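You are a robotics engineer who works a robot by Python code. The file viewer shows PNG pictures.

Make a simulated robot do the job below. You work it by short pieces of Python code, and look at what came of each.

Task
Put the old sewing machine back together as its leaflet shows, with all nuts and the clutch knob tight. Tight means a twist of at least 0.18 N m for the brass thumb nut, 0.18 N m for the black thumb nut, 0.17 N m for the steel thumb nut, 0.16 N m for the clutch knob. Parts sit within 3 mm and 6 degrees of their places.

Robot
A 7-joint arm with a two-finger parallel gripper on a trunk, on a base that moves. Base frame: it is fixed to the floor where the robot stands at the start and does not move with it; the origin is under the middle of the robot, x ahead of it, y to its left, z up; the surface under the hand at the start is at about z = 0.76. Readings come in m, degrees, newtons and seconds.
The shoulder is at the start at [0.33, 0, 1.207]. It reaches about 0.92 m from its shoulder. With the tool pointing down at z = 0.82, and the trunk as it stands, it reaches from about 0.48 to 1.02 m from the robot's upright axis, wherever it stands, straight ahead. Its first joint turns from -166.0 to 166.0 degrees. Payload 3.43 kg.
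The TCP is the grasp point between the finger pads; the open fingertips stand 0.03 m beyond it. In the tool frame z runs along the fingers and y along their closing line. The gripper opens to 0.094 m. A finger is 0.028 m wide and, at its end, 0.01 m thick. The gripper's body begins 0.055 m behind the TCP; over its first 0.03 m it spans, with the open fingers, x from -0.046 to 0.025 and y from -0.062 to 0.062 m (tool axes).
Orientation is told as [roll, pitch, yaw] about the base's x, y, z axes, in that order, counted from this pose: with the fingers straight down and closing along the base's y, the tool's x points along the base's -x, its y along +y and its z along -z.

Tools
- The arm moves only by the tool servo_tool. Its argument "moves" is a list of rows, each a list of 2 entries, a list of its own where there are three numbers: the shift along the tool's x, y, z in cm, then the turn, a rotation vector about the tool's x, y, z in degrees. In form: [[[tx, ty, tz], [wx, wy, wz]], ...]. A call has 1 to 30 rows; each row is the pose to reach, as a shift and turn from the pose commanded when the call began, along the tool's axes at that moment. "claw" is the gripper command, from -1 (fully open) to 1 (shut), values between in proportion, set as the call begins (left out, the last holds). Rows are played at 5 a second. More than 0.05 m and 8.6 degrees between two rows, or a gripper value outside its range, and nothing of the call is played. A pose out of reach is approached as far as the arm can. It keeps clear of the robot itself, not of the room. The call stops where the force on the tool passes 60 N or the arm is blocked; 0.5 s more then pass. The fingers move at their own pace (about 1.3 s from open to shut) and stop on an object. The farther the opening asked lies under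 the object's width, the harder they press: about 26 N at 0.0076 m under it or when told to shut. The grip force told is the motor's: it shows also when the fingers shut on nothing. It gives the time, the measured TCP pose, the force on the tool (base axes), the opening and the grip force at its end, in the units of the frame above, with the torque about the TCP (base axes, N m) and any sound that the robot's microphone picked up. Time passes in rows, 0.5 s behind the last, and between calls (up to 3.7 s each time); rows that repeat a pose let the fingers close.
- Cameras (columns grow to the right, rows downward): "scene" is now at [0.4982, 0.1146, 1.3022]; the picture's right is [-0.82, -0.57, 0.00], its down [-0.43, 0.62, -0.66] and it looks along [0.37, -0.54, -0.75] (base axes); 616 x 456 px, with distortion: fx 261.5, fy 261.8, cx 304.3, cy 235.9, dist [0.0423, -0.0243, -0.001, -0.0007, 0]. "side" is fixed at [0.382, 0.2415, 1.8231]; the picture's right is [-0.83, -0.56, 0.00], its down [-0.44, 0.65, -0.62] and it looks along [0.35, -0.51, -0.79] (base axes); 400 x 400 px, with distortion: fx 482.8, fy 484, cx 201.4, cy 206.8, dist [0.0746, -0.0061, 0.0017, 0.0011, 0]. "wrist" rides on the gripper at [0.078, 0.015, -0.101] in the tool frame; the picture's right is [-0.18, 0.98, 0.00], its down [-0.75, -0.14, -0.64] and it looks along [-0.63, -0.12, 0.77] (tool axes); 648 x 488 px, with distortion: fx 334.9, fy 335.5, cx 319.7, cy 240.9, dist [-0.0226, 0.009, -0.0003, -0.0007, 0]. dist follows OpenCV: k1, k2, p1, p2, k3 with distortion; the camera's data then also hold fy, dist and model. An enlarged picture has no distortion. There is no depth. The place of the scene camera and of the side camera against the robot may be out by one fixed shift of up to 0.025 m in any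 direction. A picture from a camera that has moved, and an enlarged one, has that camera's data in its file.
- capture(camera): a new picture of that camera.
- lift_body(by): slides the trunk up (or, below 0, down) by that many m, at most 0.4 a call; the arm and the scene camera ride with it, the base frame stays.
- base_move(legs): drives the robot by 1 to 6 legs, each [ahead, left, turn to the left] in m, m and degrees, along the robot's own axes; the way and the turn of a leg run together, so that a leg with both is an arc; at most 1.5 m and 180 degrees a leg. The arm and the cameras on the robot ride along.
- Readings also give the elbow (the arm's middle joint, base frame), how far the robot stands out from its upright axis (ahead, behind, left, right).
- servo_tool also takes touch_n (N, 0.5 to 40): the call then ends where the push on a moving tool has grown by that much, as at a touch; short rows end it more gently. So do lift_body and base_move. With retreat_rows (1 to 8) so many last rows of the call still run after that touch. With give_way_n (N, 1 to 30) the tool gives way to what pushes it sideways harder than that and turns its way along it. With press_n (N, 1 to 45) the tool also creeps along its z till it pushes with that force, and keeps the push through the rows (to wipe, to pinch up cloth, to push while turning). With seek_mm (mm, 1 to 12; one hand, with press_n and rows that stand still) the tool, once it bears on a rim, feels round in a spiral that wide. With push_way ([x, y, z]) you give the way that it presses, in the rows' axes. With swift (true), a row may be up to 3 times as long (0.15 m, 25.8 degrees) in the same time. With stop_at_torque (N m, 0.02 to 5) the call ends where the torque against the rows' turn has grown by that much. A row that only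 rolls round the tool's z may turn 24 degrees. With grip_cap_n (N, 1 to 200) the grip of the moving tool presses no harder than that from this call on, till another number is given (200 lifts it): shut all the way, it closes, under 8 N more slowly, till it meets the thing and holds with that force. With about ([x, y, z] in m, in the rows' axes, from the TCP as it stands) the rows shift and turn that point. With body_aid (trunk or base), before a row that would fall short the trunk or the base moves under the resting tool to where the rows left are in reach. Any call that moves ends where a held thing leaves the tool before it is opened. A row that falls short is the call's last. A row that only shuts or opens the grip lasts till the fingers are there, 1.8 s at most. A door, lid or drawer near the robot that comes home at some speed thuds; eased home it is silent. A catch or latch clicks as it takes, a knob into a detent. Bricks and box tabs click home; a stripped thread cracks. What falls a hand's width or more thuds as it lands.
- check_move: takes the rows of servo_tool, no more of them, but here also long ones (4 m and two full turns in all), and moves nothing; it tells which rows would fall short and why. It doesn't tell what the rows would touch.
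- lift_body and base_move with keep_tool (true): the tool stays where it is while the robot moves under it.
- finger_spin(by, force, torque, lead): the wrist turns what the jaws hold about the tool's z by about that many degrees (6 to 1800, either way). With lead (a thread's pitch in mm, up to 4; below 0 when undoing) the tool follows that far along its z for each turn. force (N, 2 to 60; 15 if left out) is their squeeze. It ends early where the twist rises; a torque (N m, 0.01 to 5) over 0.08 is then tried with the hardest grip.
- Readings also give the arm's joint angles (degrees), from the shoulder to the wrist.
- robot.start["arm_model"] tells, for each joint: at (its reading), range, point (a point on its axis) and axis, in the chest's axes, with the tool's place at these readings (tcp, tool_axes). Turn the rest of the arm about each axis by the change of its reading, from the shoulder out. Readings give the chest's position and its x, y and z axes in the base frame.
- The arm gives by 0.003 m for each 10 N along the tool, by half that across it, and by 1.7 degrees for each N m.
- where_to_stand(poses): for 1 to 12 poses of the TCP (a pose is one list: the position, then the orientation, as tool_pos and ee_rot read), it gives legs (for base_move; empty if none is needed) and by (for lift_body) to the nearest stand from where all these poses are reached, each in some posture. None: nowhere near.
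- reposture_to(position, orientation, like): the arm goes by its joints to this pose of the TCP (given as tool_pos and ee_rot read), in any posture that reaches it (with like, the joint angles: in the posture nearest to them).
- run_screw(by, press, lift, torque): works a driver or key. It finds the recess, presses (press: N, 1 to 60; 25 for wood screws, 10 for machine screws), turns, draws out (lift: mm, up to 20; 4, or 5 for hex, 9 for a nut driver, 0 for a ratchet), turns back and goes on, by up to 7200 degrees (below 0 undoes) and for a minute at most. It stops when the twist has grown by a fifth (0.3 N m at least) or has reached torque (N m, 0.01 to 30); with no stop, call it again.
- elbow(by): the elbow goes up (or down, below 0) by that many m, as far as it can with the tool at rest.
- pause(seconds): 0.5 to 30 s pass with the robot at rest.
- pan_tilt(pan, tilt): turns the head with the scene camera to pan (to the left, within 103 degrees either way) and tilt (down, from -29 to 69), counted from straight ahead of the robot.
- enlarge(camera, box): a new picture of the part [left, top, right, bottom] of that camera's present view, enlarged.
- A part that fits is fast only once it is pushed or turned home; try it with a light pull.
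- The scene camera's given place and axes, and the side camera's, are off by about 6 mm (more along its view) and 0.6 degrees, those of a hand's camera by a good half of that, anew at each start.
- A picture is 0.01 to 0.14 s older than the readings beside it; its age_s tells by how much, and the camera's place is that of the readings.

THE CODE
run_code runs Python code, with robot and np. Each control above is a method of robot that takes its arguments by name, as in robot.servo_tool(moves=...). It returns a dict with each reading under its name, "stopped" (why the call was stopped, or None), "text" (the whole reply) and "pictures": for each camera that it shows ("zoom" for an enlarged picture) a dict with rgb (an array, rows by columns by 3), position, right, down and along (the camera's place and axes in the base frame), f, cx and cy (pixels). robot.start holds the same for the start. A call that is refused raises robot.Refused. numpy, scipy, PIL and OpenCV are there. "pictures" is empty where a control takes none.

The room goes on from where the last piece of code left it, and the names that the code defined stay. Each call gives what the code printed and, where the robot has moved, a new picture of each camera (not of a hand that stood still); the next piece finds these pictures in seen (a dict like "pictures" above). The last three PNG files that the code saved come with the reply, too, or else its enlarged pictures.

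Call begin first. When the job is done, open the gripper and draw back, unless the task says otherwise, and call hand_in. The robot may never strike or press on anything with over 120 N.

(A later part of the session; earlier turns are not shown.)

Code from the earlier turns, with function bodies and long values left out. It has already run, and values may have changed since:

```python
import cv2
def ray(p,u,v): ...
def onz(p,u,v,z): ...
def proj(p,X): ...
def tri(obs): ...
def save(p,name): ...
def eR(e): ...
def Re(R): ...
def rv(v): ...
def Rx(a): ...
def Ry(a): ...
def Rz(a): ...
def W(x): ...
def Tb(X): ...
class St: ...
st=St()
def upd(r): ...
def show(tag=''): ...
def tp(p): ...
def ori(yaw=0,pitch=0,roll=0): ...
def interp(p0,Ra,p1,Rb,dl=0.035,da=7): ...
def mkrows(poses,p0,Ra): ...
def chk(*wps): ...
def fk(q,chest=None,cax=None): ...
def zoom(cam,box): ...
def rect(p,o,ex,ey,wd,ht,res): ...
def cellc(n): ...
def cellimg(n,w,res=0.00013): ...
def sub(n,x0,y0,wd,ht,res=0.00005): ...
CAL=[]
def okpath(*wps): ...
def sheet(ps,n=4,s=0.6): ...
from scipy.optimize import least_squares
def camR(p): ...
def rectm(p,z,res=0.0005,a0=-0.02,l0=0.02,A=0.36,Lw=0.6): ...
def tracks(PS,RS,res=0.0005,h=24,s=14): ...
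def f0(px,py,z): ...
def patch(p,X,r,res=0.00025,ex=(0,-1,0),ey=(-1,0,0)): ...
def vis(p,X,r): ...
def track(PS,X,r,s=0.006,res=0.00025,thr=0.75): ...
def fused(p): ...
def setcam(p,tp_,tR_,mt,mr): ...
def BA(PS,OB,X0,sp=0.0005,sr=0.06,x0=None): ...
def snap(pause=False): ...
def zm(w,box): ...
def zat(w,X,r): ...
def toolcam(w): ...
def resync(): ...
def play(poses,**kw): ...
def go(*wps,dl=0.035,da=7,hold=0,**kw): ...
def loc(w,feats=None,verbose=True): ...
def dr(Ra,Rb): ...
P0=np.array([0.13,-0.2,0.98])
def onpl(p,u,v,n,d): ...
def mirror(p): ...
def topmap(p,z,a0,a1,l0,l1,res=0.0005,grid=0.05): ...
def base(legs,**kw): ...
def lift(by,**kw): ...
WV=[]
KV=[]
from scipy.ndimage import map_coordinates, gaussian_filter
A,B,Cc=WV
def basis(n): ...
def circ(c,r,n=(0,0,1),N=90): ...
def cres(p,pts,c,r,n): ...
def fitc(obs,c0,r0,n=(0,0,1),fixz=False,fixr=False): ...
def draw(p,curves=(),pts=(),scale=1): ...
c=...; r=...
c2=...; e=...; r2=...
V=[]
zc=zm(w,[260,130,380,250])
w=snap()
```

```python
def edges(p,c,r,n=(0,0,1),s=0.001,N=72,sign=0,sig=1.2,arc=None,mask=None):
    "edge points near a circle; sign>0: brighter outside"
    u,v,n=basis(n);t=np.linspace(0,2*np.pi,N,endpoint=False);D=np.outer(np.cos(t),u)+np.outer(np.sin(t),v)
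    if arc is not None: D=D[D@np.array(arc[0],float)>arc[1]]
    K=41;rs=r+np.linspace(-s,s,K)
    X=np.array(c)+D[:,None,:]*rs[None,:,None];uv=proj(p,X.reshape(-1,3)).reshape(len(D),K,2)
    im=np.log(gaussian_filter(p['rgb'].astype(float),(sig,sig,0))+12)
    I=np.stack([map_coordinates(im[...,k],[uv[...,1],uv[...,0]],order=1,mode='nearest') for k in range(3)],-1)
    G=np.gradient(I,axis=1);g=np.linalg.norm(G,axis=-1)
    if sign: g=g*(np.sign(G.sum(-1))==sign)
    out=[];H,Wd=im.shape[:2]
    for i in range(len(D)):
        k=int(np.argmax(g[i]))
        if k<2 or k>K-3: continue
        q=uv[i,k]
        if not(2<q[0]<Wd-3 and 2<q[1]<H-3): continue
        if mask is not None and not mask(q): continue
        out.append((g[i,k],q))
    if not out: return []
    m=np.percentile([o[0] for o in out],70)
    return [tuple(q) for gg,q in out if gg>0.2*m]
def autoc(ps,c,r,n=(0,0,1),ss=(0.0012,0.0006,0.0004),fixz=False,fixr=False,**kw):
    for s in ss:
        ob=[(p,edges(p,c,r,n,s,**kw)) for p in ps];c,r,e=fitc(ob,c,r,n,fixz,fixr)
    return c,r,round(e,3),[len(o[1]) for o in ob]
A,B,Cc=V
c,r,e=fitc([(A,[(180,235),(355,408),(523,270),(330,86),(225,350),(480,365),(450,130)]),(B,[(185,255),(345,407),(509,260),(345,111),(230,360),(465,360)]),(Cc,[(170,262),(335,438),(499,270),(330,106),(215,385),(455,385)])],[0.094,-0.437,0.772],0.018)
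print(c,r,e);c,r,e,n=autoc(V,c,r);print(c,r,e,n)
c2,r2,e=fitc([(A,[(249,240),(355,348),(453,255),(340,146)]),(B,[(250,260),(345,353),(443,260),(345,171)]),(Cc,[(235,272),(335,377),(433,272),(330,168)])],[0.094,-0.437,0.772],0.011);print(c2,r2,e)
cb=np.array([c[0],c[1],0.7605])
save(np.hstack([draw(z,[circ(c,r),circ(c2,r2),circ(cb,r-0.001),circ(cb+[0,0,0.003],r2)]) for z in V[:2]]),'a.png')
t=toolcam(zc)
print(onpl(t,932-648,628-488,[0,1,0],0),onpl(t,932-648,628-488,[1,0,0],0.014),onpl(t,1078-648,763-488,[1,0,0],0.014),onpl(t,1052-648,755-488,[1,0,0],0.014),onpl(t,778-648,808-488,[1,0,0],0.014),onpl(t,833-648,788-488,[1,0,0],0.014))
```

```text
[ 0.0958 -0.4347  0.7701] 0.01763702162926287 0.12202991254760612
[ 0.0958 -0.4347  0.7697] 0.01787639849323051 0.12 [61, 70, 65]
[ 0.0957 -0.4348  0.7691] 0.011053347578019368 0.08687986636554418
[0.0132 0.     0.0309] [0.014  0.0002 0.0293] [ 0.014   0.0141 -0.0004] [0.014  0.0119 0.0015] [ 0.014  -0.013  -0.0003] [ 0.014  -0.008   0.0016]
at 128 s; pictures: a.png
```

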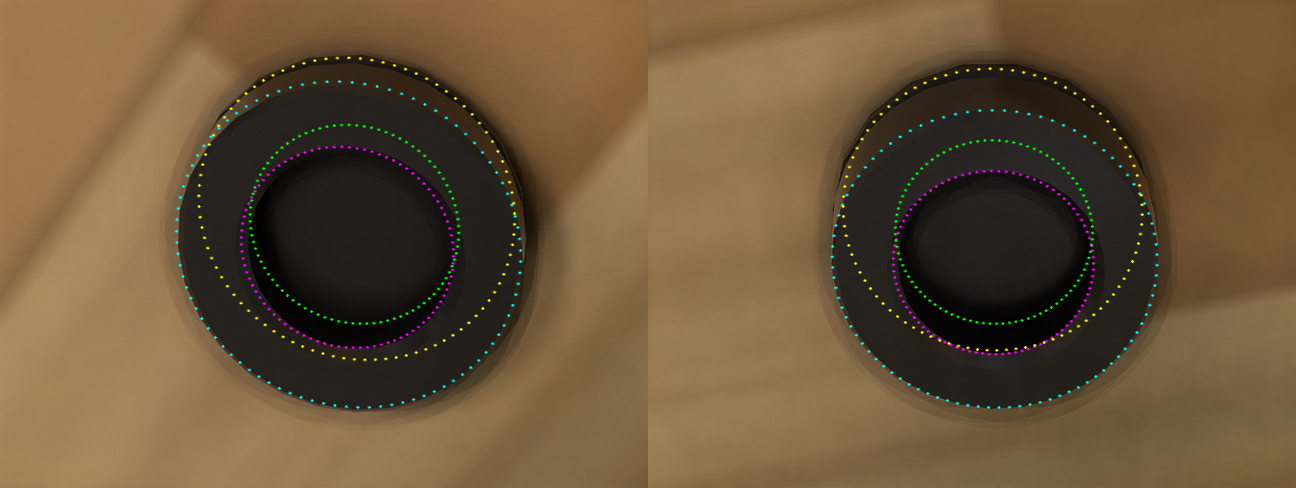

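```python
def play(poses,**kw):
    r=None
    while poses:
        ch,poses=poses[:30],poses[30:]
        p0,Ra=st.cp.copy(),st.cR.copy()
        r=upd(robot.servo_tool(moves=mkrows(ch,p0,Ra),**kw))
        st.cp,st.cR=ch[-1][0].copy(),ch[-1][1].copy()
        if r['stopped']:
            s=r['stopped'];print('STOPPED',s[:200] if 'as much as was asked' not in s else s[:60])
            d=ch[-1][0]-p0
            if "on the row's line" in s and np.linalg.norm(dr(ch[-1][1],Ra))<0.01 and np.linalg.norm(d)>0:
                d/=np.linalg.norm(d);st.cp=p0+d*((st.p-p0)@d)
            else: resync()
            break
        if 'press_n' in kw or 'give_way_n' in kw: resync()
        elif np.linalg.norm(st.p-ch[-1][0])>0.008: print('SHORT',r['text']);resync();break
    return r
def cl(gap): return float(np.clip(1-2*gap/0.094,-1,1))
def grip(gap,**kw): return play([(st.cp,st.cR)],claw=(1 if gap is None else cl(gap)),**kw)
go(([0.06,-0.36,0.93],ori(0,0)),(P0,ori(0,-10)),claw=-1)
for d in [(0,0,0),(0,0,0),(0,0,0),(0.0003,0,0),(0.0006,0,0),(0.0009,0,0),(0.0012,0,0),(0.0012,0,-0.003),(0.0012,0,-0.006),(0.0012,0,-0.009),(0.0012,0,-0.012),(0.0012,0,-0.012)]:
    go((P0+d,ori(0,-10)),hold=1);w=snap();v=loc(w)
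    print(d,v['n'],'true-cmd',((v['fp']-st.cp)*1e3).round(2),dr(v['fR'],st.cR).round(2),'fused-true',((w['fp']-v['fp'])*1e3).round(2),st.q,st.r['chest position'])
```

```text
(0, 0, 0) 13 true-cmd [ 0.53  2.17 -0.34] [-0.22 -0.42  0.14] fused-true [-0.02 -0.62  0.18] [-105.4   69.9  109.5  103.5  -66.1  -86.6   -3.8] [0.454, -0.3406, 1.4102]
(0, 0, 0) 13 true-cmd [ 0.59  2.01 -0.31] [-0.23 -0.42  0.14] fused-true [-0.09 -0.58  0.15] [-105.4   69.9  109.5  103.5  -66.1  -86.6   -3.8] [0.454, -0.3406, 1.4102]
(0, 0, 0) 13 true-cmd [ 0.57  1.99 -0.32] [-0.23 -0.42  0.14] fused-true [-0.08 -0.56  0.16] [-105.4   69.9  109.5  103.5  -66.1  -86.6   -3.8] [0.454, -0.3406, 1.4102]
(0.0003, 0, 0) 13 true-cmd [0.35 2.11 0.4 ] [-0.24 -0.41  0.15] fused-true [-0.23  0.27  0.21] [-105.4   69.9  109.4  103.5  -66.2  -86.6   -3.8] [0.454, -0.3406, 1.4102]
(0.0006, 0, 0) 12 true-cmd [0.37 3.4  0.01] [-0.23 -0.37  0.15] fused-true [0.14 0.26 0.16] [-105.3   69.9  109.4  103.3  -66.2  -86.6   -3.6] [0.454, -0.3406, 1.4102]
(0.0009, 0, 0) 12 true-cmd [0.25 3.25 0.06] [-0.24 -0.38  0.14] fused-true [0.03 0.21 0.12] [-105.3   69.9  109.4  103.3  -66.2  -86.6   -3.7] [0.454, -0.3406, 1.4102]
(0.0012, 0, 0) 13 true-cmd [-0.23  2.36 -0.25] [-0.22 -0.4   0.14] fused-true [0.13 0.06 0.53] [-105.3   69.9  109.5  103.4  -66.1  -86.6   -3.8] [0.454, -0.3406, 1.4102]
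(0.0012, 0, -0.003) 12 true-cmd [-0.16  2.44 -0.74] [-0.24 -0.4   0.16] fused-true [-0.02  0.43  0.28] [-105.3   69.6  109.7  103.   -65.8  -86.3   -3.6] [0.454, -0.3406, 1.4102]
(0.0012, 0, -0.006) 12 true-cmd [-0.06  1.6  -1.04] [-0.23 -0.4   0.15] fused-true [-0.4   0.15 -0.54] [-105.2   69.3  109.9  102.8  -65.5  -86.1   -3.6] [0.454, -0.3406, 1.4102]
(0.0012, 0, -0.009) 12 true-cmd [ 0.37  1.86 -1.13] [-0.25 -0.38  0.13] fused-true [-0.11  0.04 -0.2 ] [-105.2   69.   110.1  102.4  -65.3  -85.9   -3.5] [0.454, -0.3406, 1.4102]
(0.0012, 0, -0.012) 11 true-cmd [ 0.41  1.88 -0.46] [-0.23 -0.4   0.14] fused-true [ 0.55  0.45 -0.36] [-105.1   68.8  110.2  102.1  -65.1  -85.7   -3.4] [0.454, -0.3406, 1.4102]
(0.0012, 0, -0.012) 11 true-cmd [ 0.42  1.9  -0.48] [-0.22 -0.39  0.14] fused-true [ 0.47  0.48 -0.4 ] [-105.1   68.8  110.2  102.1  -65.1  -85.7   -3.4] [0.454, -0.3406, 1.4102]
at 137 s; pictures: scene, wrist, side
```

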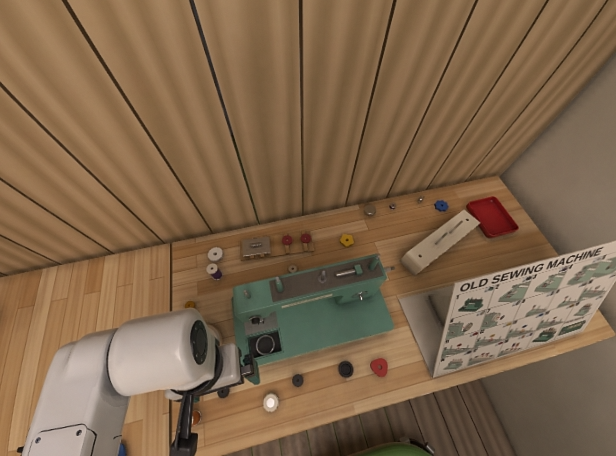

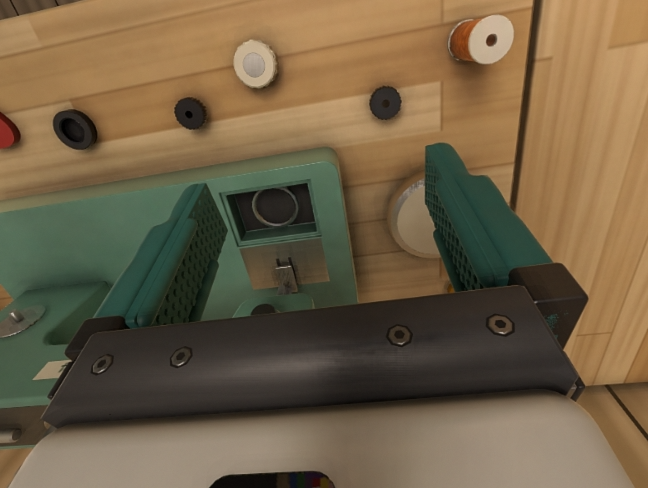

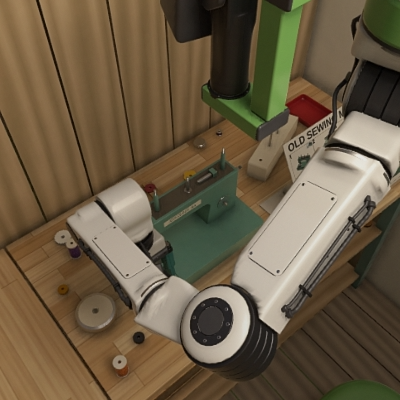

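```python
st.k=1
def resync():
    st.cp=st.fp.copy();st.cR=st.fR.copy();st.k=1
_upd=upd
def upd(r):
    _upd(r)
    if 'tool_pos' in r:
        st.fp,st.fR=st.p.copy(),st.R.copy()
        if 'wrist' in r.get('pictures',{}):
            p=tp(r['pictures']['wrist']);p['tp']=st.p;p['tR']=st.R;st.fp,st.fR=fused(p)
        if any('sound' in k or 'hear' in k for k in r) or any(s in r['text'] for s in('click','thud','crack','sound')): print('SOUND:',[l for l in r['text'].split('\n') if any(s in l for s in('click','thud','crack','sound','hear'))])
    return r
def play(poses,**kw):
    r=None
    while poses:
        ch,poses=poses[:30],poses[30:]
        p0,Ra=st.cp.copy(),st.cR.copy()
        r=upd(robot.servo_tool(moves=mkrows(ch,p0,Ra),**kw))
        st.cp,st.cR=ch[-1][0].copy(),ch[-1][1].copy()
        moved=max(np.linalg.norm(c[0]-p0) for c in ch)>1e-6
        if r['stopped']:
            s=r['stopped'];print('STOPPED',s[:250] if 'as much as was asked' not in s else s[:60])
            d=ch[-1][0]-p0
            if "on the row's line" in s and np.linalg.norm(dr(ch[-1][1],Ra))<0.01 and np.linalg.norm(d)>0:
                d/=np.linalg.norm(d);st.cp=p0+d*((st.fp-p0)@d);st.k=min(st.k,3)
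            else: resync()
            break
        if 'press_n' in kw or 'give_way_n' in kw: resync()
        elif np.linalg.norm(st.p-ch[-1][0])>0.008: print('SHORT',r['text']);resync();break
        elif moved and np.linalg.norm(st.F)<2.5 and np.linalg.norm(st.fp-st.cp)<0.0045 and getattr(st,'filt',True):
            st.k+=1;g=max(1/st.k,0.12)
            st.cp=st.cp+g*(st.fp-st.cp);st.cR=rv(g*dr(st.fR,st.cR))@st.cR
    return r
def tcp_for(Pw,R,pt): return np.array(Pw,float)-R@np.array(pt,float)
upd(robot.pause(seconds=0.5));resync()
Rg=ori(0,24);Pg=tcp_for([0.0958,-0.4347,0.7658],Rg,[0.007,0,0.03]);print(Pg)
wps=[([0.08,-0.35,0.92],ori(0,10)),(Pg+[0,0,0.06],Rg)]
if okpath(*wps,(Pg,Rg)):
    r=go(*wps,claw=cl(0.05));print(list(r['pictures']))
    for dz in (0.04,0.03,0.02,0.012):
        go((Pg+[0,0,dz],Rg));print(((st.fp-Pg)*1e3).round(1),dr(st.fR,Rg).round(2))
    w=snap();z=zat(w,[0.0958,-0.4347,0.77],0.04);show();print(Tb(st.r['elbow']))
    save(draw(z,[circ([0.0958,-0.4347,0.771],0.0178)]),'a.png')
```

```text
[ 0.09   -0.4347  0.7961]
would fall short: row 2, 3 (row 2: joint 3 at its end (1 is at the shoulder); short by 0.019 m and 3.0 degrees; another posture of the arm reaches the last pose; with body_aid the robot looks for a place from which the rows are in reach)
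at 137 s; pictures: scene, wrist, side
```

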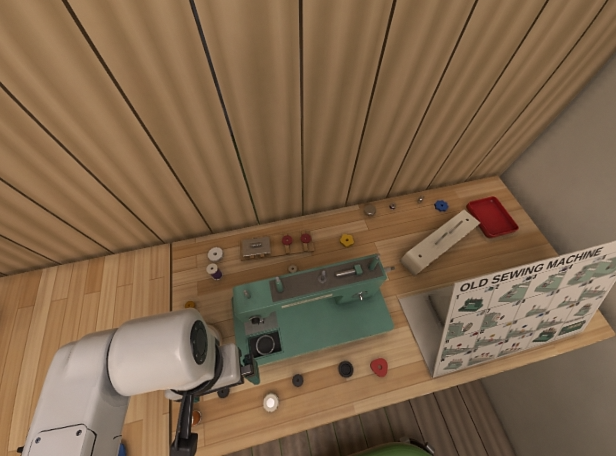

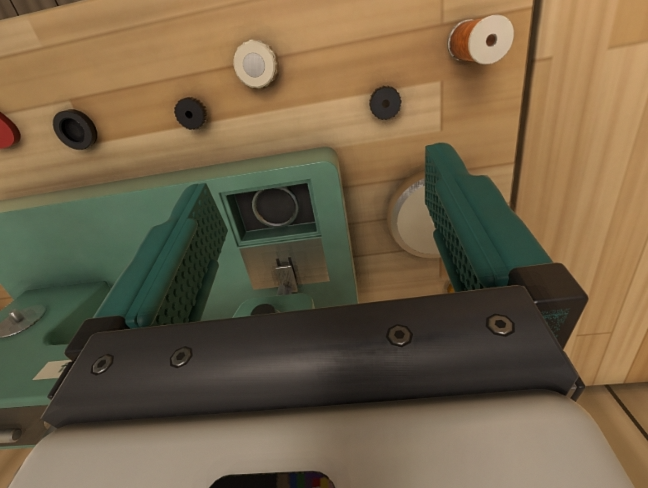

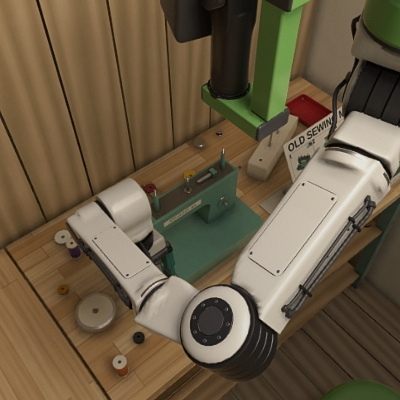

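```python
base([[-0.13,0,0]],keep_tool=True)
wps=[([0.08,-0.35,0.92],ori(0,10)),(Pg+[0,0,0.06],Rg)]
if okpath(*wps,(Pg,Rg)):
    r=go(*wps,claw=cl(0.05));print(list(r['pictures']))
    for dz in (0.04,0.03,0.02,0.012):
        go((Pg+[0,0,dz],Rg));print(((st.fp-Pg)*1e3).round(1),dr(st.fR,Rg).round(2))
    w=snap();z=zat(w,[0.0958,-0.4347,0.77],0.04);show();print(Tb(st.r['elbow']))
    save(draw(z,[circ([0.0958,-0.4347,0.771],0.0178)]),'a.png')
```

```text
chest [-0.2183 -0.4874  1.4069] [0.007, -0.2273, -15.0] None
[]
[-0.4 -1.3 39.9] [-0.18 -0.1   0.02]
[ 0.6  0.3 30.7] [-0.18 -0.1   0.02]
[-0.8 -1.4 19.5] [-0.18 -0.1   0.02]
[-1.1 -0.8 12.8] [-0.18 -0.1   0.02]
 p [ 0.0889 -0.4355  0.8089] e [ -0.2 -24.1   0.1] F [ 0.2  0.1 -0.3] M [-0.01 -0.01  0.01] gap 0.05 grip 0.1 q [-103.3, 43.1, 131.3, 105.4, -18.7, -55.1, -33.6] stop: None 
[-0.2488 -0.2512  1.1199]
at 145 s; pictures: scene, wrist, side, a.png
```

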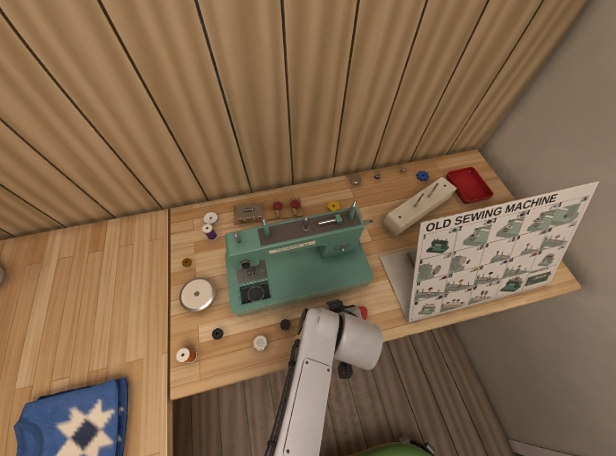

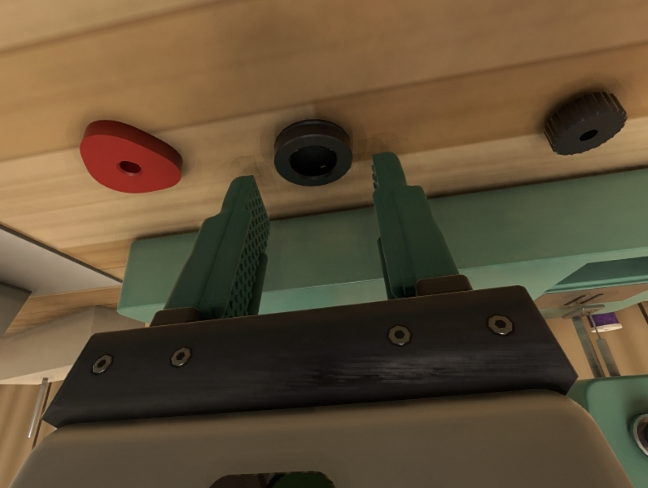

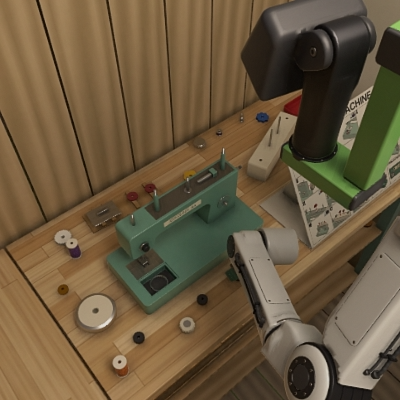

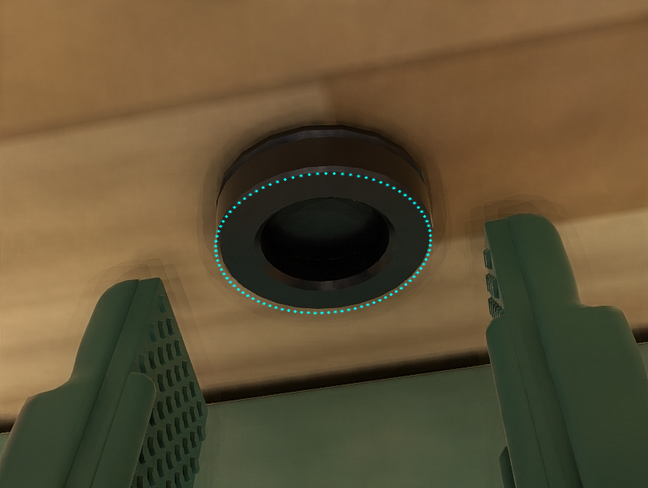

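```python
def upd(r):
    _upd(r)
    if 'tool_pos' in r:
        p=tp(robot.capture(camera='wrist')['pictures']['wrist']);p['tp']=st.p;p['tR']=st.R;st.fp,st.fR=fused(p)
        ls=[l for l in r['text'].split('\n') if any(s in l for s in('click','thud','crack','sound','hear'))]
        if ls: print('SOUND:',ls)
    return r
go((Pg,Rg),dl=0.003,touch_n=4);print(((st.fp-Pg)*1e3).round(1));show()
grip(None);show();gp,gR=st.fp.copy(),st.fR.copy()
go((st.cp+[0,0,0.06],None),dl=0.015);show()
w=snap();t=toolcam(w)
ct=gR.T@(np.array([0.0958,-0.4347,0.7705])-gp);nt=gR.T@np.array([0,0,1.]);print(ct,nt)
z=toolcam(zat(w,st.fp+st.fR@ct,0.025))
save(draw(z,[circ(ct,0.0178,nt),circ(ct-0.0105*nt,0.017,nt)],scale=1.5),'a.png')
```

```text
[-0.8  0.8  0.2]
 p [ 0.0888 -0.434   0.7957] e [  0.2 -23.8  -0.3] F [-0.1 -0.7  0.1] M [-0.   -0.02  0.02] gap 0.05 grip 0.1 q [-102.6, 42.3, 131.3, 103.0, -18.1, -54.0, -33.4] stop: None 
 p [ 0.0888 -0.4336  0.7956] e [  0.1 -23.9  -0.2] F [-0.5 -0.8  0.3] M [-0.02 -0.01  0.02] gap 0.0347 grip 25.4 q [-102.6, 42.3, 131.3, 102.9, -18.2, -53.8, -33.4] stop: None 
 p [ 0.0913 -0.4342  0.858 ] e [  0.1 -23.9  -0.2] F [-0.2 -0.1  0.5] M [-0.01 -0.03  0.  ] gap 0.0347 grip 26.0 q [-103.7, 45.4, 128.4, 113.7, -21.2, -62.5, -33.4] stop: None 
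[ 0.0044 -0.0012  0.0261] [-0.4047  0.0007 -0.9144]
at 149 s; pictures: scene, wrist, side, a.png
```

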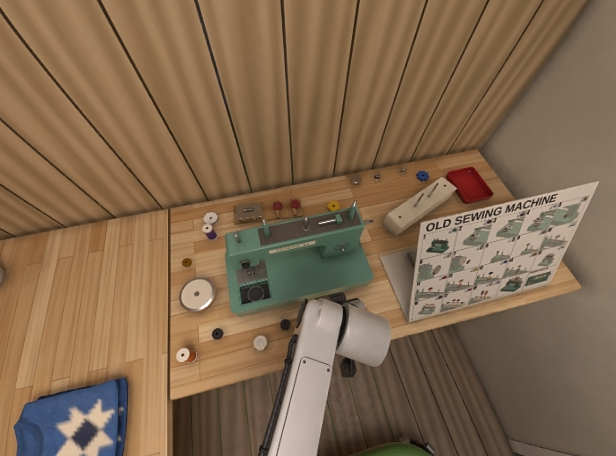

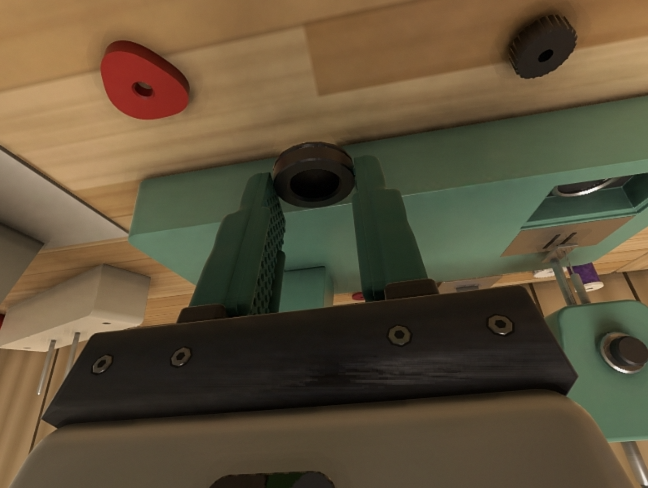

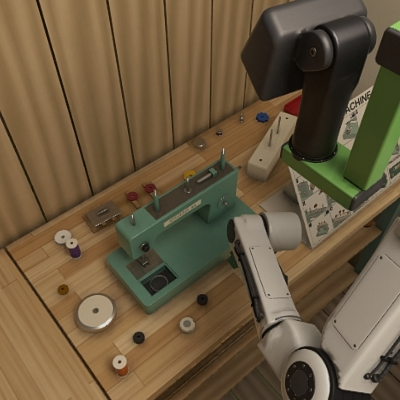

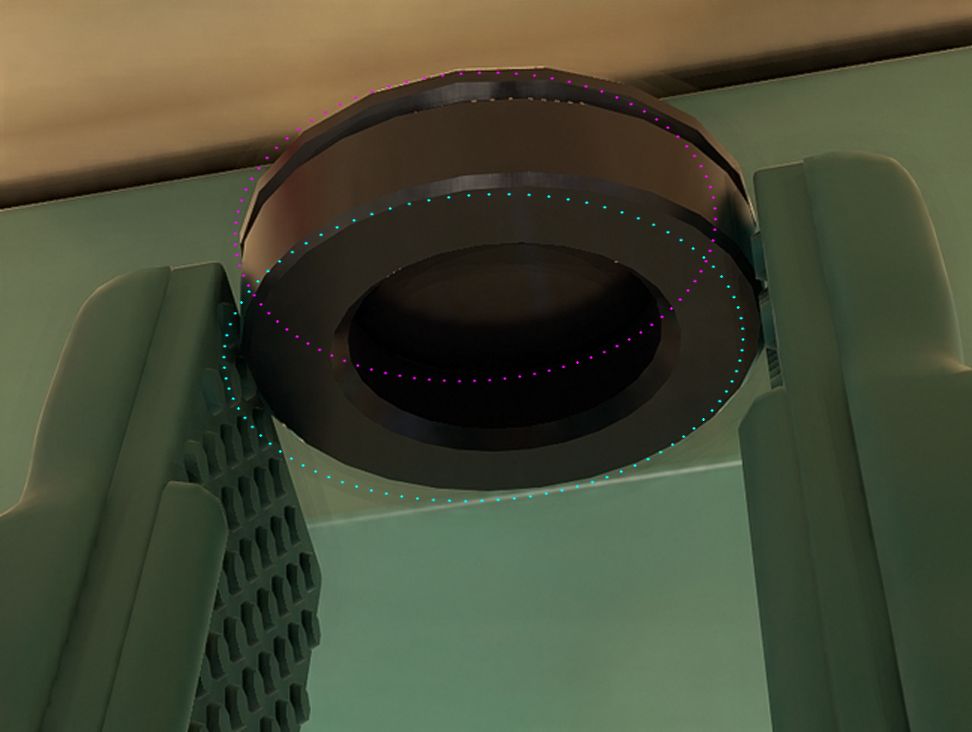

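```python
ct=np.array([0.0047,0,0.0263])
RING=np.array([0.1937,-0.2581,0.7975])
Pp=tcp_for(RING,Rg,ct);print(Pp)
wps=[([0.10,-0.40,0.89],Rg),([0.15,-0.2581,0.89],Rg),(Pp+[0,0,0.04],Rg)]
if okpath(*wps,(Pp,Rg)):
    go(*wps,dl=0.025,touch_n=6);show()
    for dz in (0.03,0.022,0.016):
        go((Pp+[0,0,dz],Rg),touch_n=4);print(((st.fp-Pp)*1e3).round(1),dr(st.fR,Rg).round(2))
    w=snap();z=zat(w,RING+[0,0,0.012],0.06)
    rec=[np.array([a,l,0.81]) for a in(0.1652,0.222) for l in(-0.217,-0.2991)]
    robot.pan_tilt(pan=0,tilt=62)
    s=tp(robot.capture(camera='scene')['pictures']['scene']);u,v=proj(s,[0.2,-0.258,0.85]);zs=zoom('scene',[u-55,v-45,u+55,v+45])
    save(draw(z,[circ(RING-[0,0,0.005],0.0224),circ(st.fp+st.fR@ct,0.0178)],rec),'a.png');save(zs,'b.png')
```

```text
[ 0.1873 -0.2581  0.8234]
 p [ 0.1865 -0.2577  0.8631] e [  0.1 -23.9  -0.2] F [ 0.2 -0.1  0. ] M [-0.01 -0.01  0.01] gap 0.0347 grip 25.8 q [-90.9, 55.8, 111.1, 85.5, -51.1, -46.4, -9.2] stop: None 
[-0.   0.3 30. ] [ 0.12  0.19 -0.02]
[ 0.1  0.2 21.4] [ 0.07  0.12 -0.09]
[ 0.2  0.9 16.4] [ 0.07  0.16 -0.08]
at 163 s; pictures: scene, wrist, side, a.png, b.png
```

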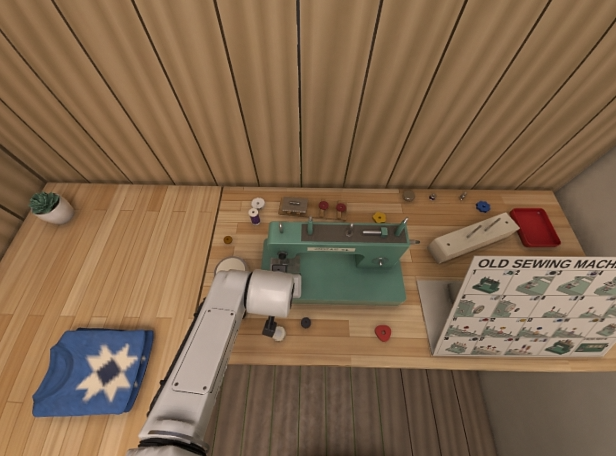

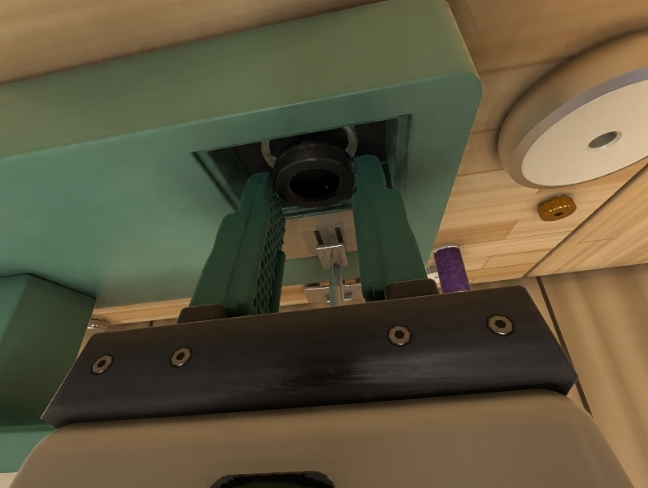

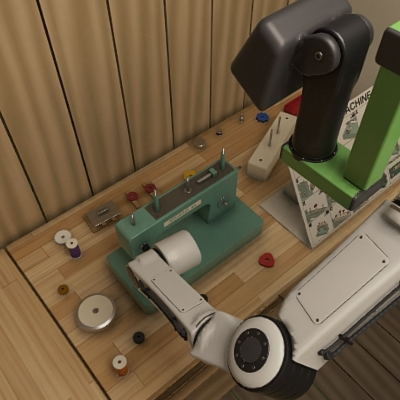

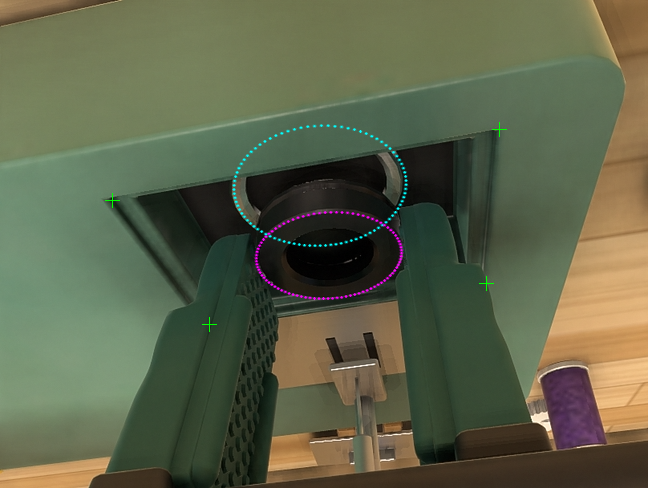

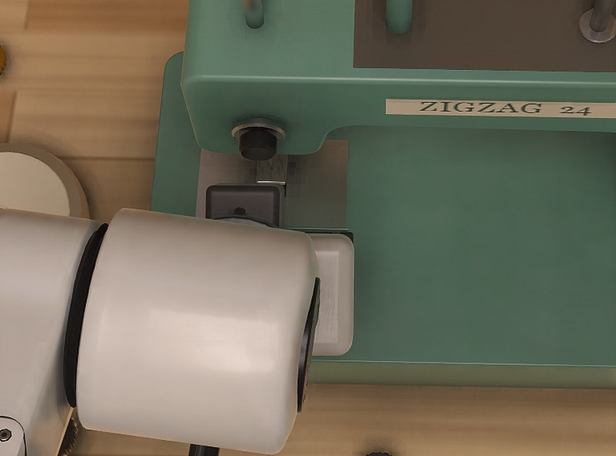

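```python
go((Pp+[0,0,-0.002],Rg),dl=0.0015,touch_n=4);print(((st.fp-Pp)*1e3).round(1));show()
w=snap();z=zat(w,RING,0.04)
save(draw(z,[circ(RING-[0,0,0.005],0.0224),circ(st.fp+st.fR@ct,0.0178)],rec,1.5),'a.png')
```

```text
STOPPED stopped in row 13: the force on the tool changed by as much 
[-0.2 -0.   2.7]
 p [ 0.1872 -0.2586  0.8262] e [  0.1 -23.8   0. ] F [-0.3  0.6  0.3] M [-0.05  0.01 -0.01] gap 0.0347 grip 25.8 q [-89.2, 52.4, 111.7, 78.6, -51.0, -42.2, -6.0] stop: stopped in row 13: the force on the tool changed by as much as was asked; the commanded pose now lies on the row's line, as far along as the tool got
at 166 s; pictures: scene, wrist, side, a.png
```

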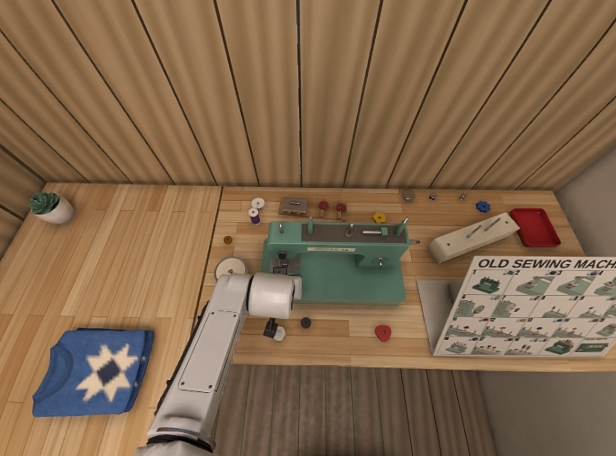

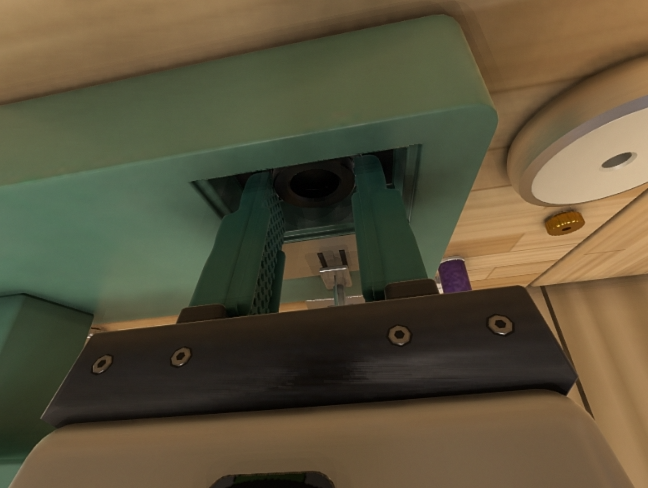

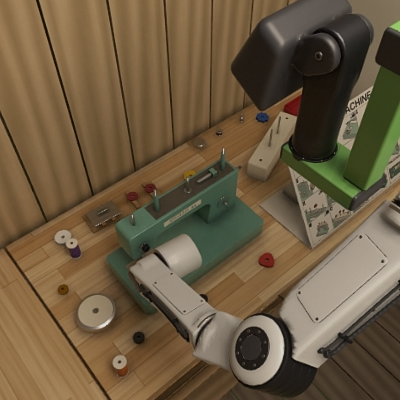

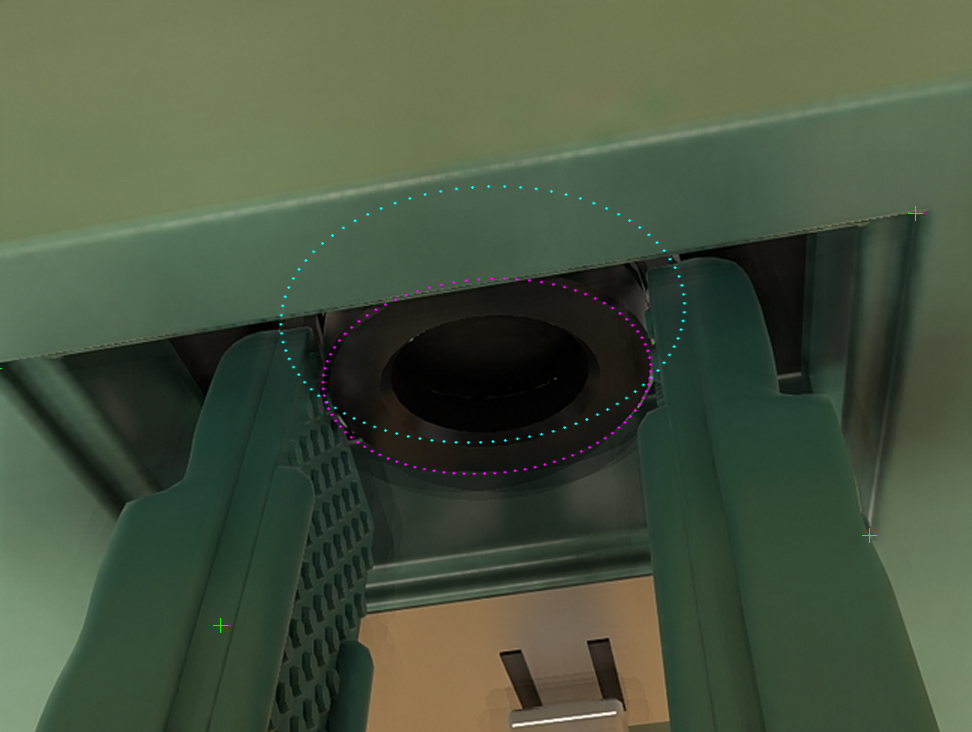

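```python
go((st.cp+[0,0,0.0005],Rg));grip(0.044);show()
go((st.cp+[-0.005,0,0.04],Rg),dl=0.01)
WV2=[]
for p,R in [([0.15,-0.26,0.92],ori(0,0)),([0.13,-0.25,0.93],ori(70,0)),([0.13,-0.27,0.93],ori(-70,0))]:
    if okpath((p,R)):
        go((p,R),claw=-1,hold=2);w=loc(snap());print(w['n']);WV2.append(zat(w,[0.194,-0.258,0.795],0.03))
c,r,e,n=autoc(WV2,RING-[0,0,0.0015],0.011,ss=(0.0015,0.0008,0.0005),sign=1);print(c,r,e,n)
save(np.hstack([draw(z,[circ(RING-[0,0,0.0005],0.0178),circ(c,r)]) for z in WV2[:2]]),'a.png')
```

```text
p [ 0.1866 -0.259   0.8265] e [ -0.  -24.3   0. ] F [ 0.2 -0.4 -0.2] M [ 0.05 -0.02  0.02] gap 0.0436 grip 0.1 q [-89.6, 52.4, 111.8, 78.9, -50.8, -41.8, -6.0] stop: None 
7
5
6
[ 0.1934 -0.2578  0.7968] 0.011065560763807943 0.115 [66, 61, 66]
at 177 s; pictures: scene, wrist, side, a.png
```

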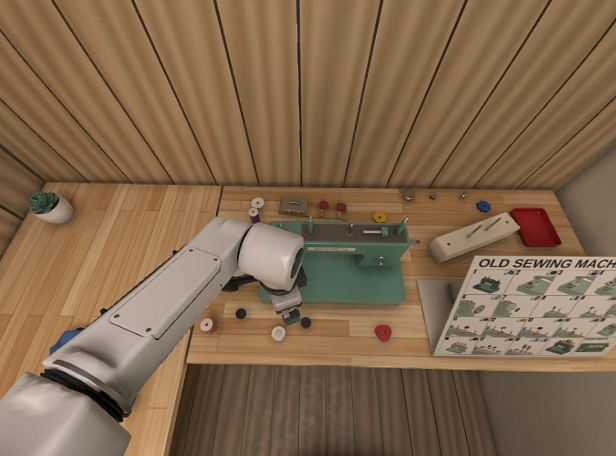

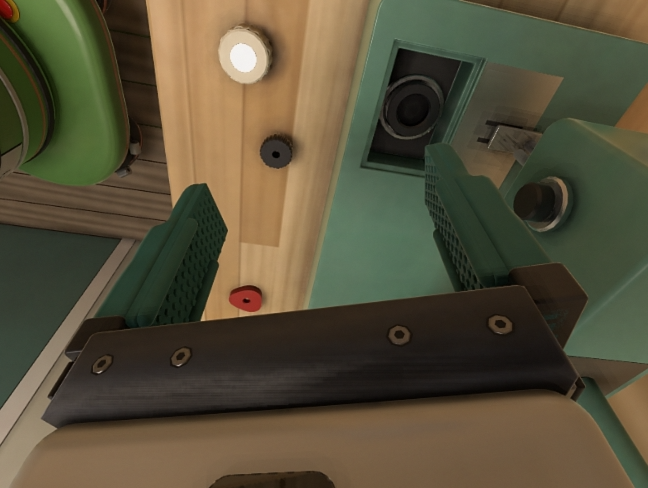

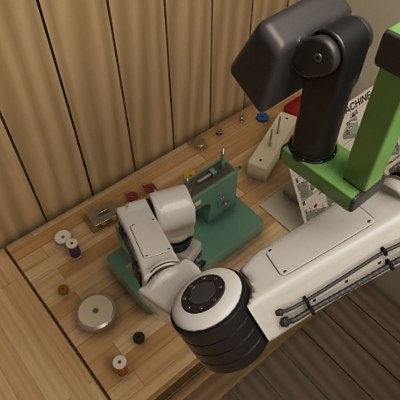

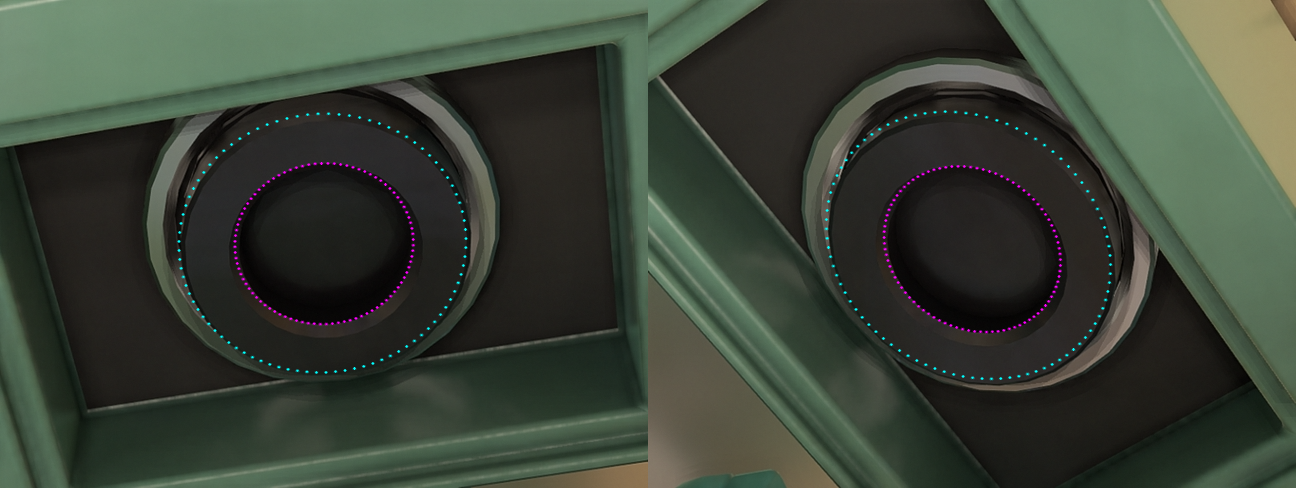

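```python
CASE=c.copy()
def armsph(q,chest=None):
    t,R,P,A=fk(q,chest);S=[]
    def cap(n,a,b,r,k=6):
        for s in np.linspace(0,1,k): S.append((n,a+(b-a)*s,r))
    cap('upper',P[1],P[3],0.075);cap('elbow',P[3]-0.04*A[3],P[3]+0.04*A[3],0.075,3);cap('fore0',P[3],P[4],0.06,3)
    cap('fore',P[4],P[5]-0.085*A[5],0.048);cap('wrist',P[5]-0.07*A[5],P[5]+0.02*A[5],0.052,4);cap('flange',P[5],t-0.125*R[:,2],0.048,4)
    for y in(-0.035,0,0.035):
        S.append(('body',t+R@[0,y,-0.083],0.029))
    S.append(('body',t+R@[-0.028,0,-0.075],0.022))
    S.append(('cam',t+R@[0.083,0.016,-0.11],0.024))
    return S
BOX=dict(table=([-0.0,-1.12,0.7],[0.555,0.6,0.76]),wall=([0.556,-2,0],[0.7,1,2.5]),rwall=([-2,-1.3,0],[1,-1.12,2.5]),bed=([0.153,-0.565,0.76],[0.33,-0.195,0.81]),arm=([0.24,-0.545,0.81],[0.305,-0.225,0.958]),
 posts=([0.265,-0.52,0.95],[0.28,-0.25,1.022]),cover=([0.26,-0.93,0.76],[0.42,-0.68,0.812]),cpins=([0.32,-0.84,0.8],[0.36,-0.76,0.87]),lprop=([0.12,-1.0,0.76],[0.225,-0.65,0.9]))
def clear(q=None,chest=None,top=4):
    out={}
    for n,c,r in armsph(st.q if q is None else q,chest):
        ds={k:np.linalg.norm(np.maximum(np.maximum(np.array(lo)-c,c-np.array(hi)),0)) for k,(lo,hi) in BOX.items()}
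        a=np.array([0.0275,0.76]);b=np.array([0.18,1.026]);s=np.clip((c[[0,2]]-a)@(b-a)/((b-a)@(b-a)),0,1)
        ds['leaf']=np.hypot(np.linalg.norm(c[[0,2]]-a-s*(b-a)),max(c[1]+0.612,-1.045-c[1],0))
        for k,d in ds.items(): out[(n,k)]=min(out.get((n,k),9),d-r)
    return [(k,int(v*1000)) for k,v in sorted(out.items(),key=lambda kv:kv[1])[:top]]
def ovl(p):
    im=p['rgb'].astype(np.uint8).copy()
    for n,c,r in armsph(st.q):
        d=(c-p['position'])@p['along']
        if d<0.1: continue
        u,v=proj(p,c)
        if abs(u)<2000 and abs(v)<2000: cv2.circle(im,(int(u),int(v)),int(r/d*p['f']),(0,255,255),1)
    return im
go(([0.10,-0.27,1.0],ori(0,0)),([0.12,-0.3,1.1],ori(0,0)),([0.2,-0.4,1.1],ori(0,0)));show();print(clear())
base([[0.17,0,0]],keep_tool=True);show();print(clear())
a=ovl(tp(robot.capture(camera='scene')['pictures']['scene']));b=ovl(tp(robot.capture(camera='side')['pictures']['side']))
save(np.hstack([a,cv2.resize(b,(456,456))]),'a.png')
```

```text
p [ 0.199  -0.3988  1.1025] e [ 0.2  0.  -0.1] F [ 0.4 -0.6  0. ] M [-0.02  0.   -0.02] gap 0.0937 grip 0.1 q [-65.8, 77.6, 94.8, 104.5, -76.5, -88.7, -38.8] stop: None 
[(('body', 'posts'), 138), (('flange', 'posts'), 168), (('body', 'arm'), 198), (('body', 'leaf'), 209)]
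chest [-0.0538 -0.4839  1.4071] [0.1705, -0.2681, -14.3] None
 p [ 0.1937 -0.396   1.1034] e [0.3 0.  0.3] F [ 0.3 -0.3 -0.1] M [-0.04 -0.02  0.01] gap 0.0937 grip 0.0 q [-86.0, 77.8, 103.0, 135.1, -72.0, -89.9, -49.9] stop: None 
[(('body', 'posts'), 139), (('flange', 'posts'), 169), (('body', 'arm'), 198), (('body', 'leaf'), 213)]
at 185 s; pictures: scene, wrist, side, a.png
```

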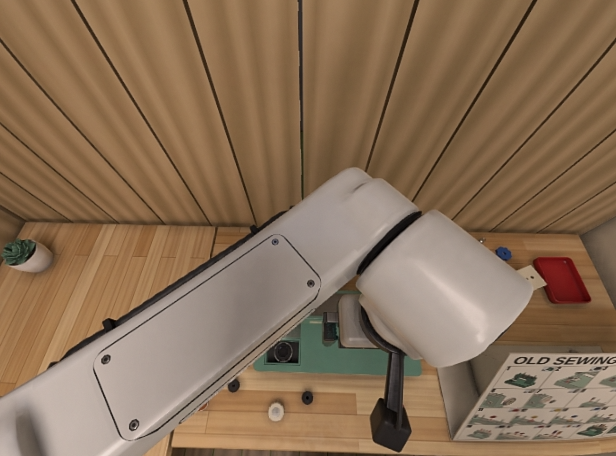

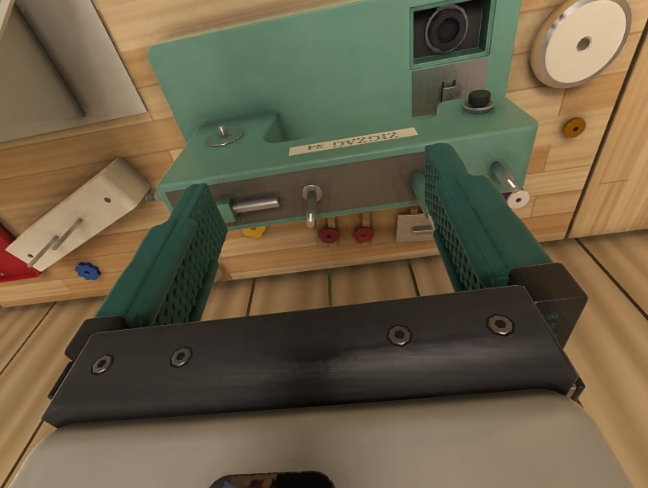

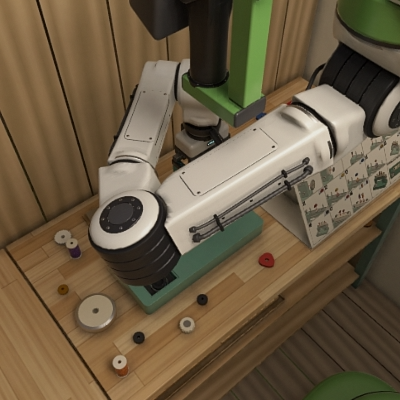

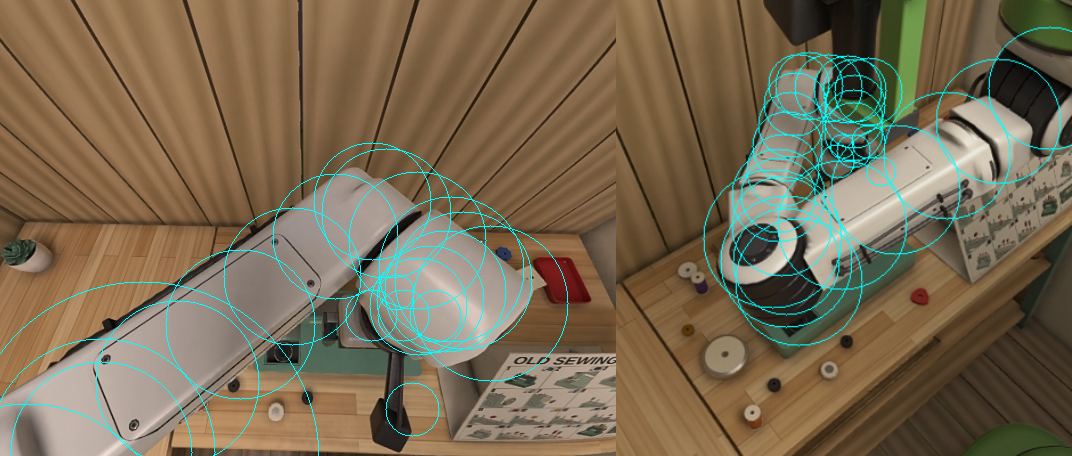

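```python
def armsph(q,chest=None):
    t,R,P,A=fk(q,chest);S=[]
    def cap(n,a,b,r,k=6):
        for s in np.linspace(0,1,k): S.append((n,a+(b-a)*s,r))
    cap('upper',P[1],P[3],0.07,8);cap('elbow',P[3]-0.04*A[3],P[3]+0.04*A[3],0.07,3);cap('fore0',P[3],P[4],0.058,3)
    cap('fore',P[4]-0.04*A[5],P[5]-0.08*A[5],0.045,8);cap('wrist',P[5]-0.07*A[5],P[5]+0.015*A[5],0.047,4);cap('flange',P[5],t-0.125*R[:,2],0.045,4)
    for y in(-0.035,0,0.035):
        S.append(('body',t+R@[0,y,-0.083],0.029))
    S.append(('body',t+R@[-0.028,0,-0.075],0.022))
    S.append(('cam',t+R@[0.088,0.013,-0.115],0.027))
    return S
def sgo(*wps,step=0.06,minc=12,**kw):
    "checked move in stages, watching the arm's clearance"
    if not okpath(*wps): return False
    for w in wps:
        ps=interp(st.cp,st.cR,np.array(w[0],float),w[1],step,20)
        for p,R in ps:
            r=go((p,R),**kw);c=[x for x in clear(top=30) if x[0][0] not in('body',)]
            if r['stopped'] or np.linalg.norm(st.p-p)>0.008: return False
            if c[0][1]<minc: print('TIGHT',c[:3]);return False
    print(clear());return True
BV=[]
for p,R in [([0.40,-0.6,1.09],ori(0,0)),([0.44,-0.70,0.95],ori(0,10)),([0.45,-0.68,0.90],ori(-45,15)),([0.45,-0.76,0.90],ori(40,15))]:
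    if not sgo((p,R)): break
    w=snap();BV.append([zat(w,X,0.028) for X in ([0.508,-0.733,0.767],[0.509,-0.653,0.767],[0.506,-0.825,0.772])]);show()
save(np.vstack([np.hstack([b[0]['rgb'] for b in BV[:2]]),np.hstack([b[0]['rgb'] for b in BV[2:4]])]),'a.png')
```

```text
[(('fore', 'wall'), 41), (('wrist', 'wall'), 48), (('body', 'wall'), 104), (('flange', 'wall'), 109)]
 p [ 0.3998 -0.5997  1.091 ] e [-0.3 -0.1 -0.3] F [0.1 0.  0.4] M [ 0.02 -0.03 -0.03] gap 0.0937 grip 0.0 q [-35.7, 72.5, 89.4, 95.4, -72.7, -92.1, -58.1] stop: None 
[(('fore', 'wall'), 36), (('wrist', 'wall'), 42), (('body', 'wall'), 78), (('flange', 'wall'), 91)]
 p [ 0.4416 -0.7026  0.9508] e [ 0.2 -9.9 -0.3] F [0.1 0.3 0.3] M [-0.01  0.01  0.  ] gap 0.0937 grip 0.0 q [-18.1, 62.9, 93.6, 75.4, -55.4, -75.5, -61.1] stop: None 
[(('fore', 'wall'), 34), (('wrist', 'wall'), 40), (('cam', 'arm'), 64), (('body', 'wall'), 67)]
 p [ 0.4487 -0.6812  0.9008] e [ -0.4 -15.2 -45. ] F [-0.5  0.1 -0.3] M [0.03 0.01 0.02] gap 0.0937 grip 0.1 q [-24.6, 61.1, 101.2, 71.3, -62.6, -56.5, -8.9] stop: None 
[(('fore', 'wall'), 36), (('wrist', 'wall'), 42), (('body', 'wall'), 72), (('elbow', 'posts'), 83)]
 p [ 0.4492 -0.7604  0.9005] e [  0.2 -14.9  40. ] F [-0.  -0.3  1. ] M [ 0.02 -0.    0.01] gap 0.0937 grip 0.2 q [0.2, 56.6, 82.1, 55.2, -42.9, -79.4, -98.9] stop: None
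at 201 s; pictures: scene, wrist, side, a.png
```

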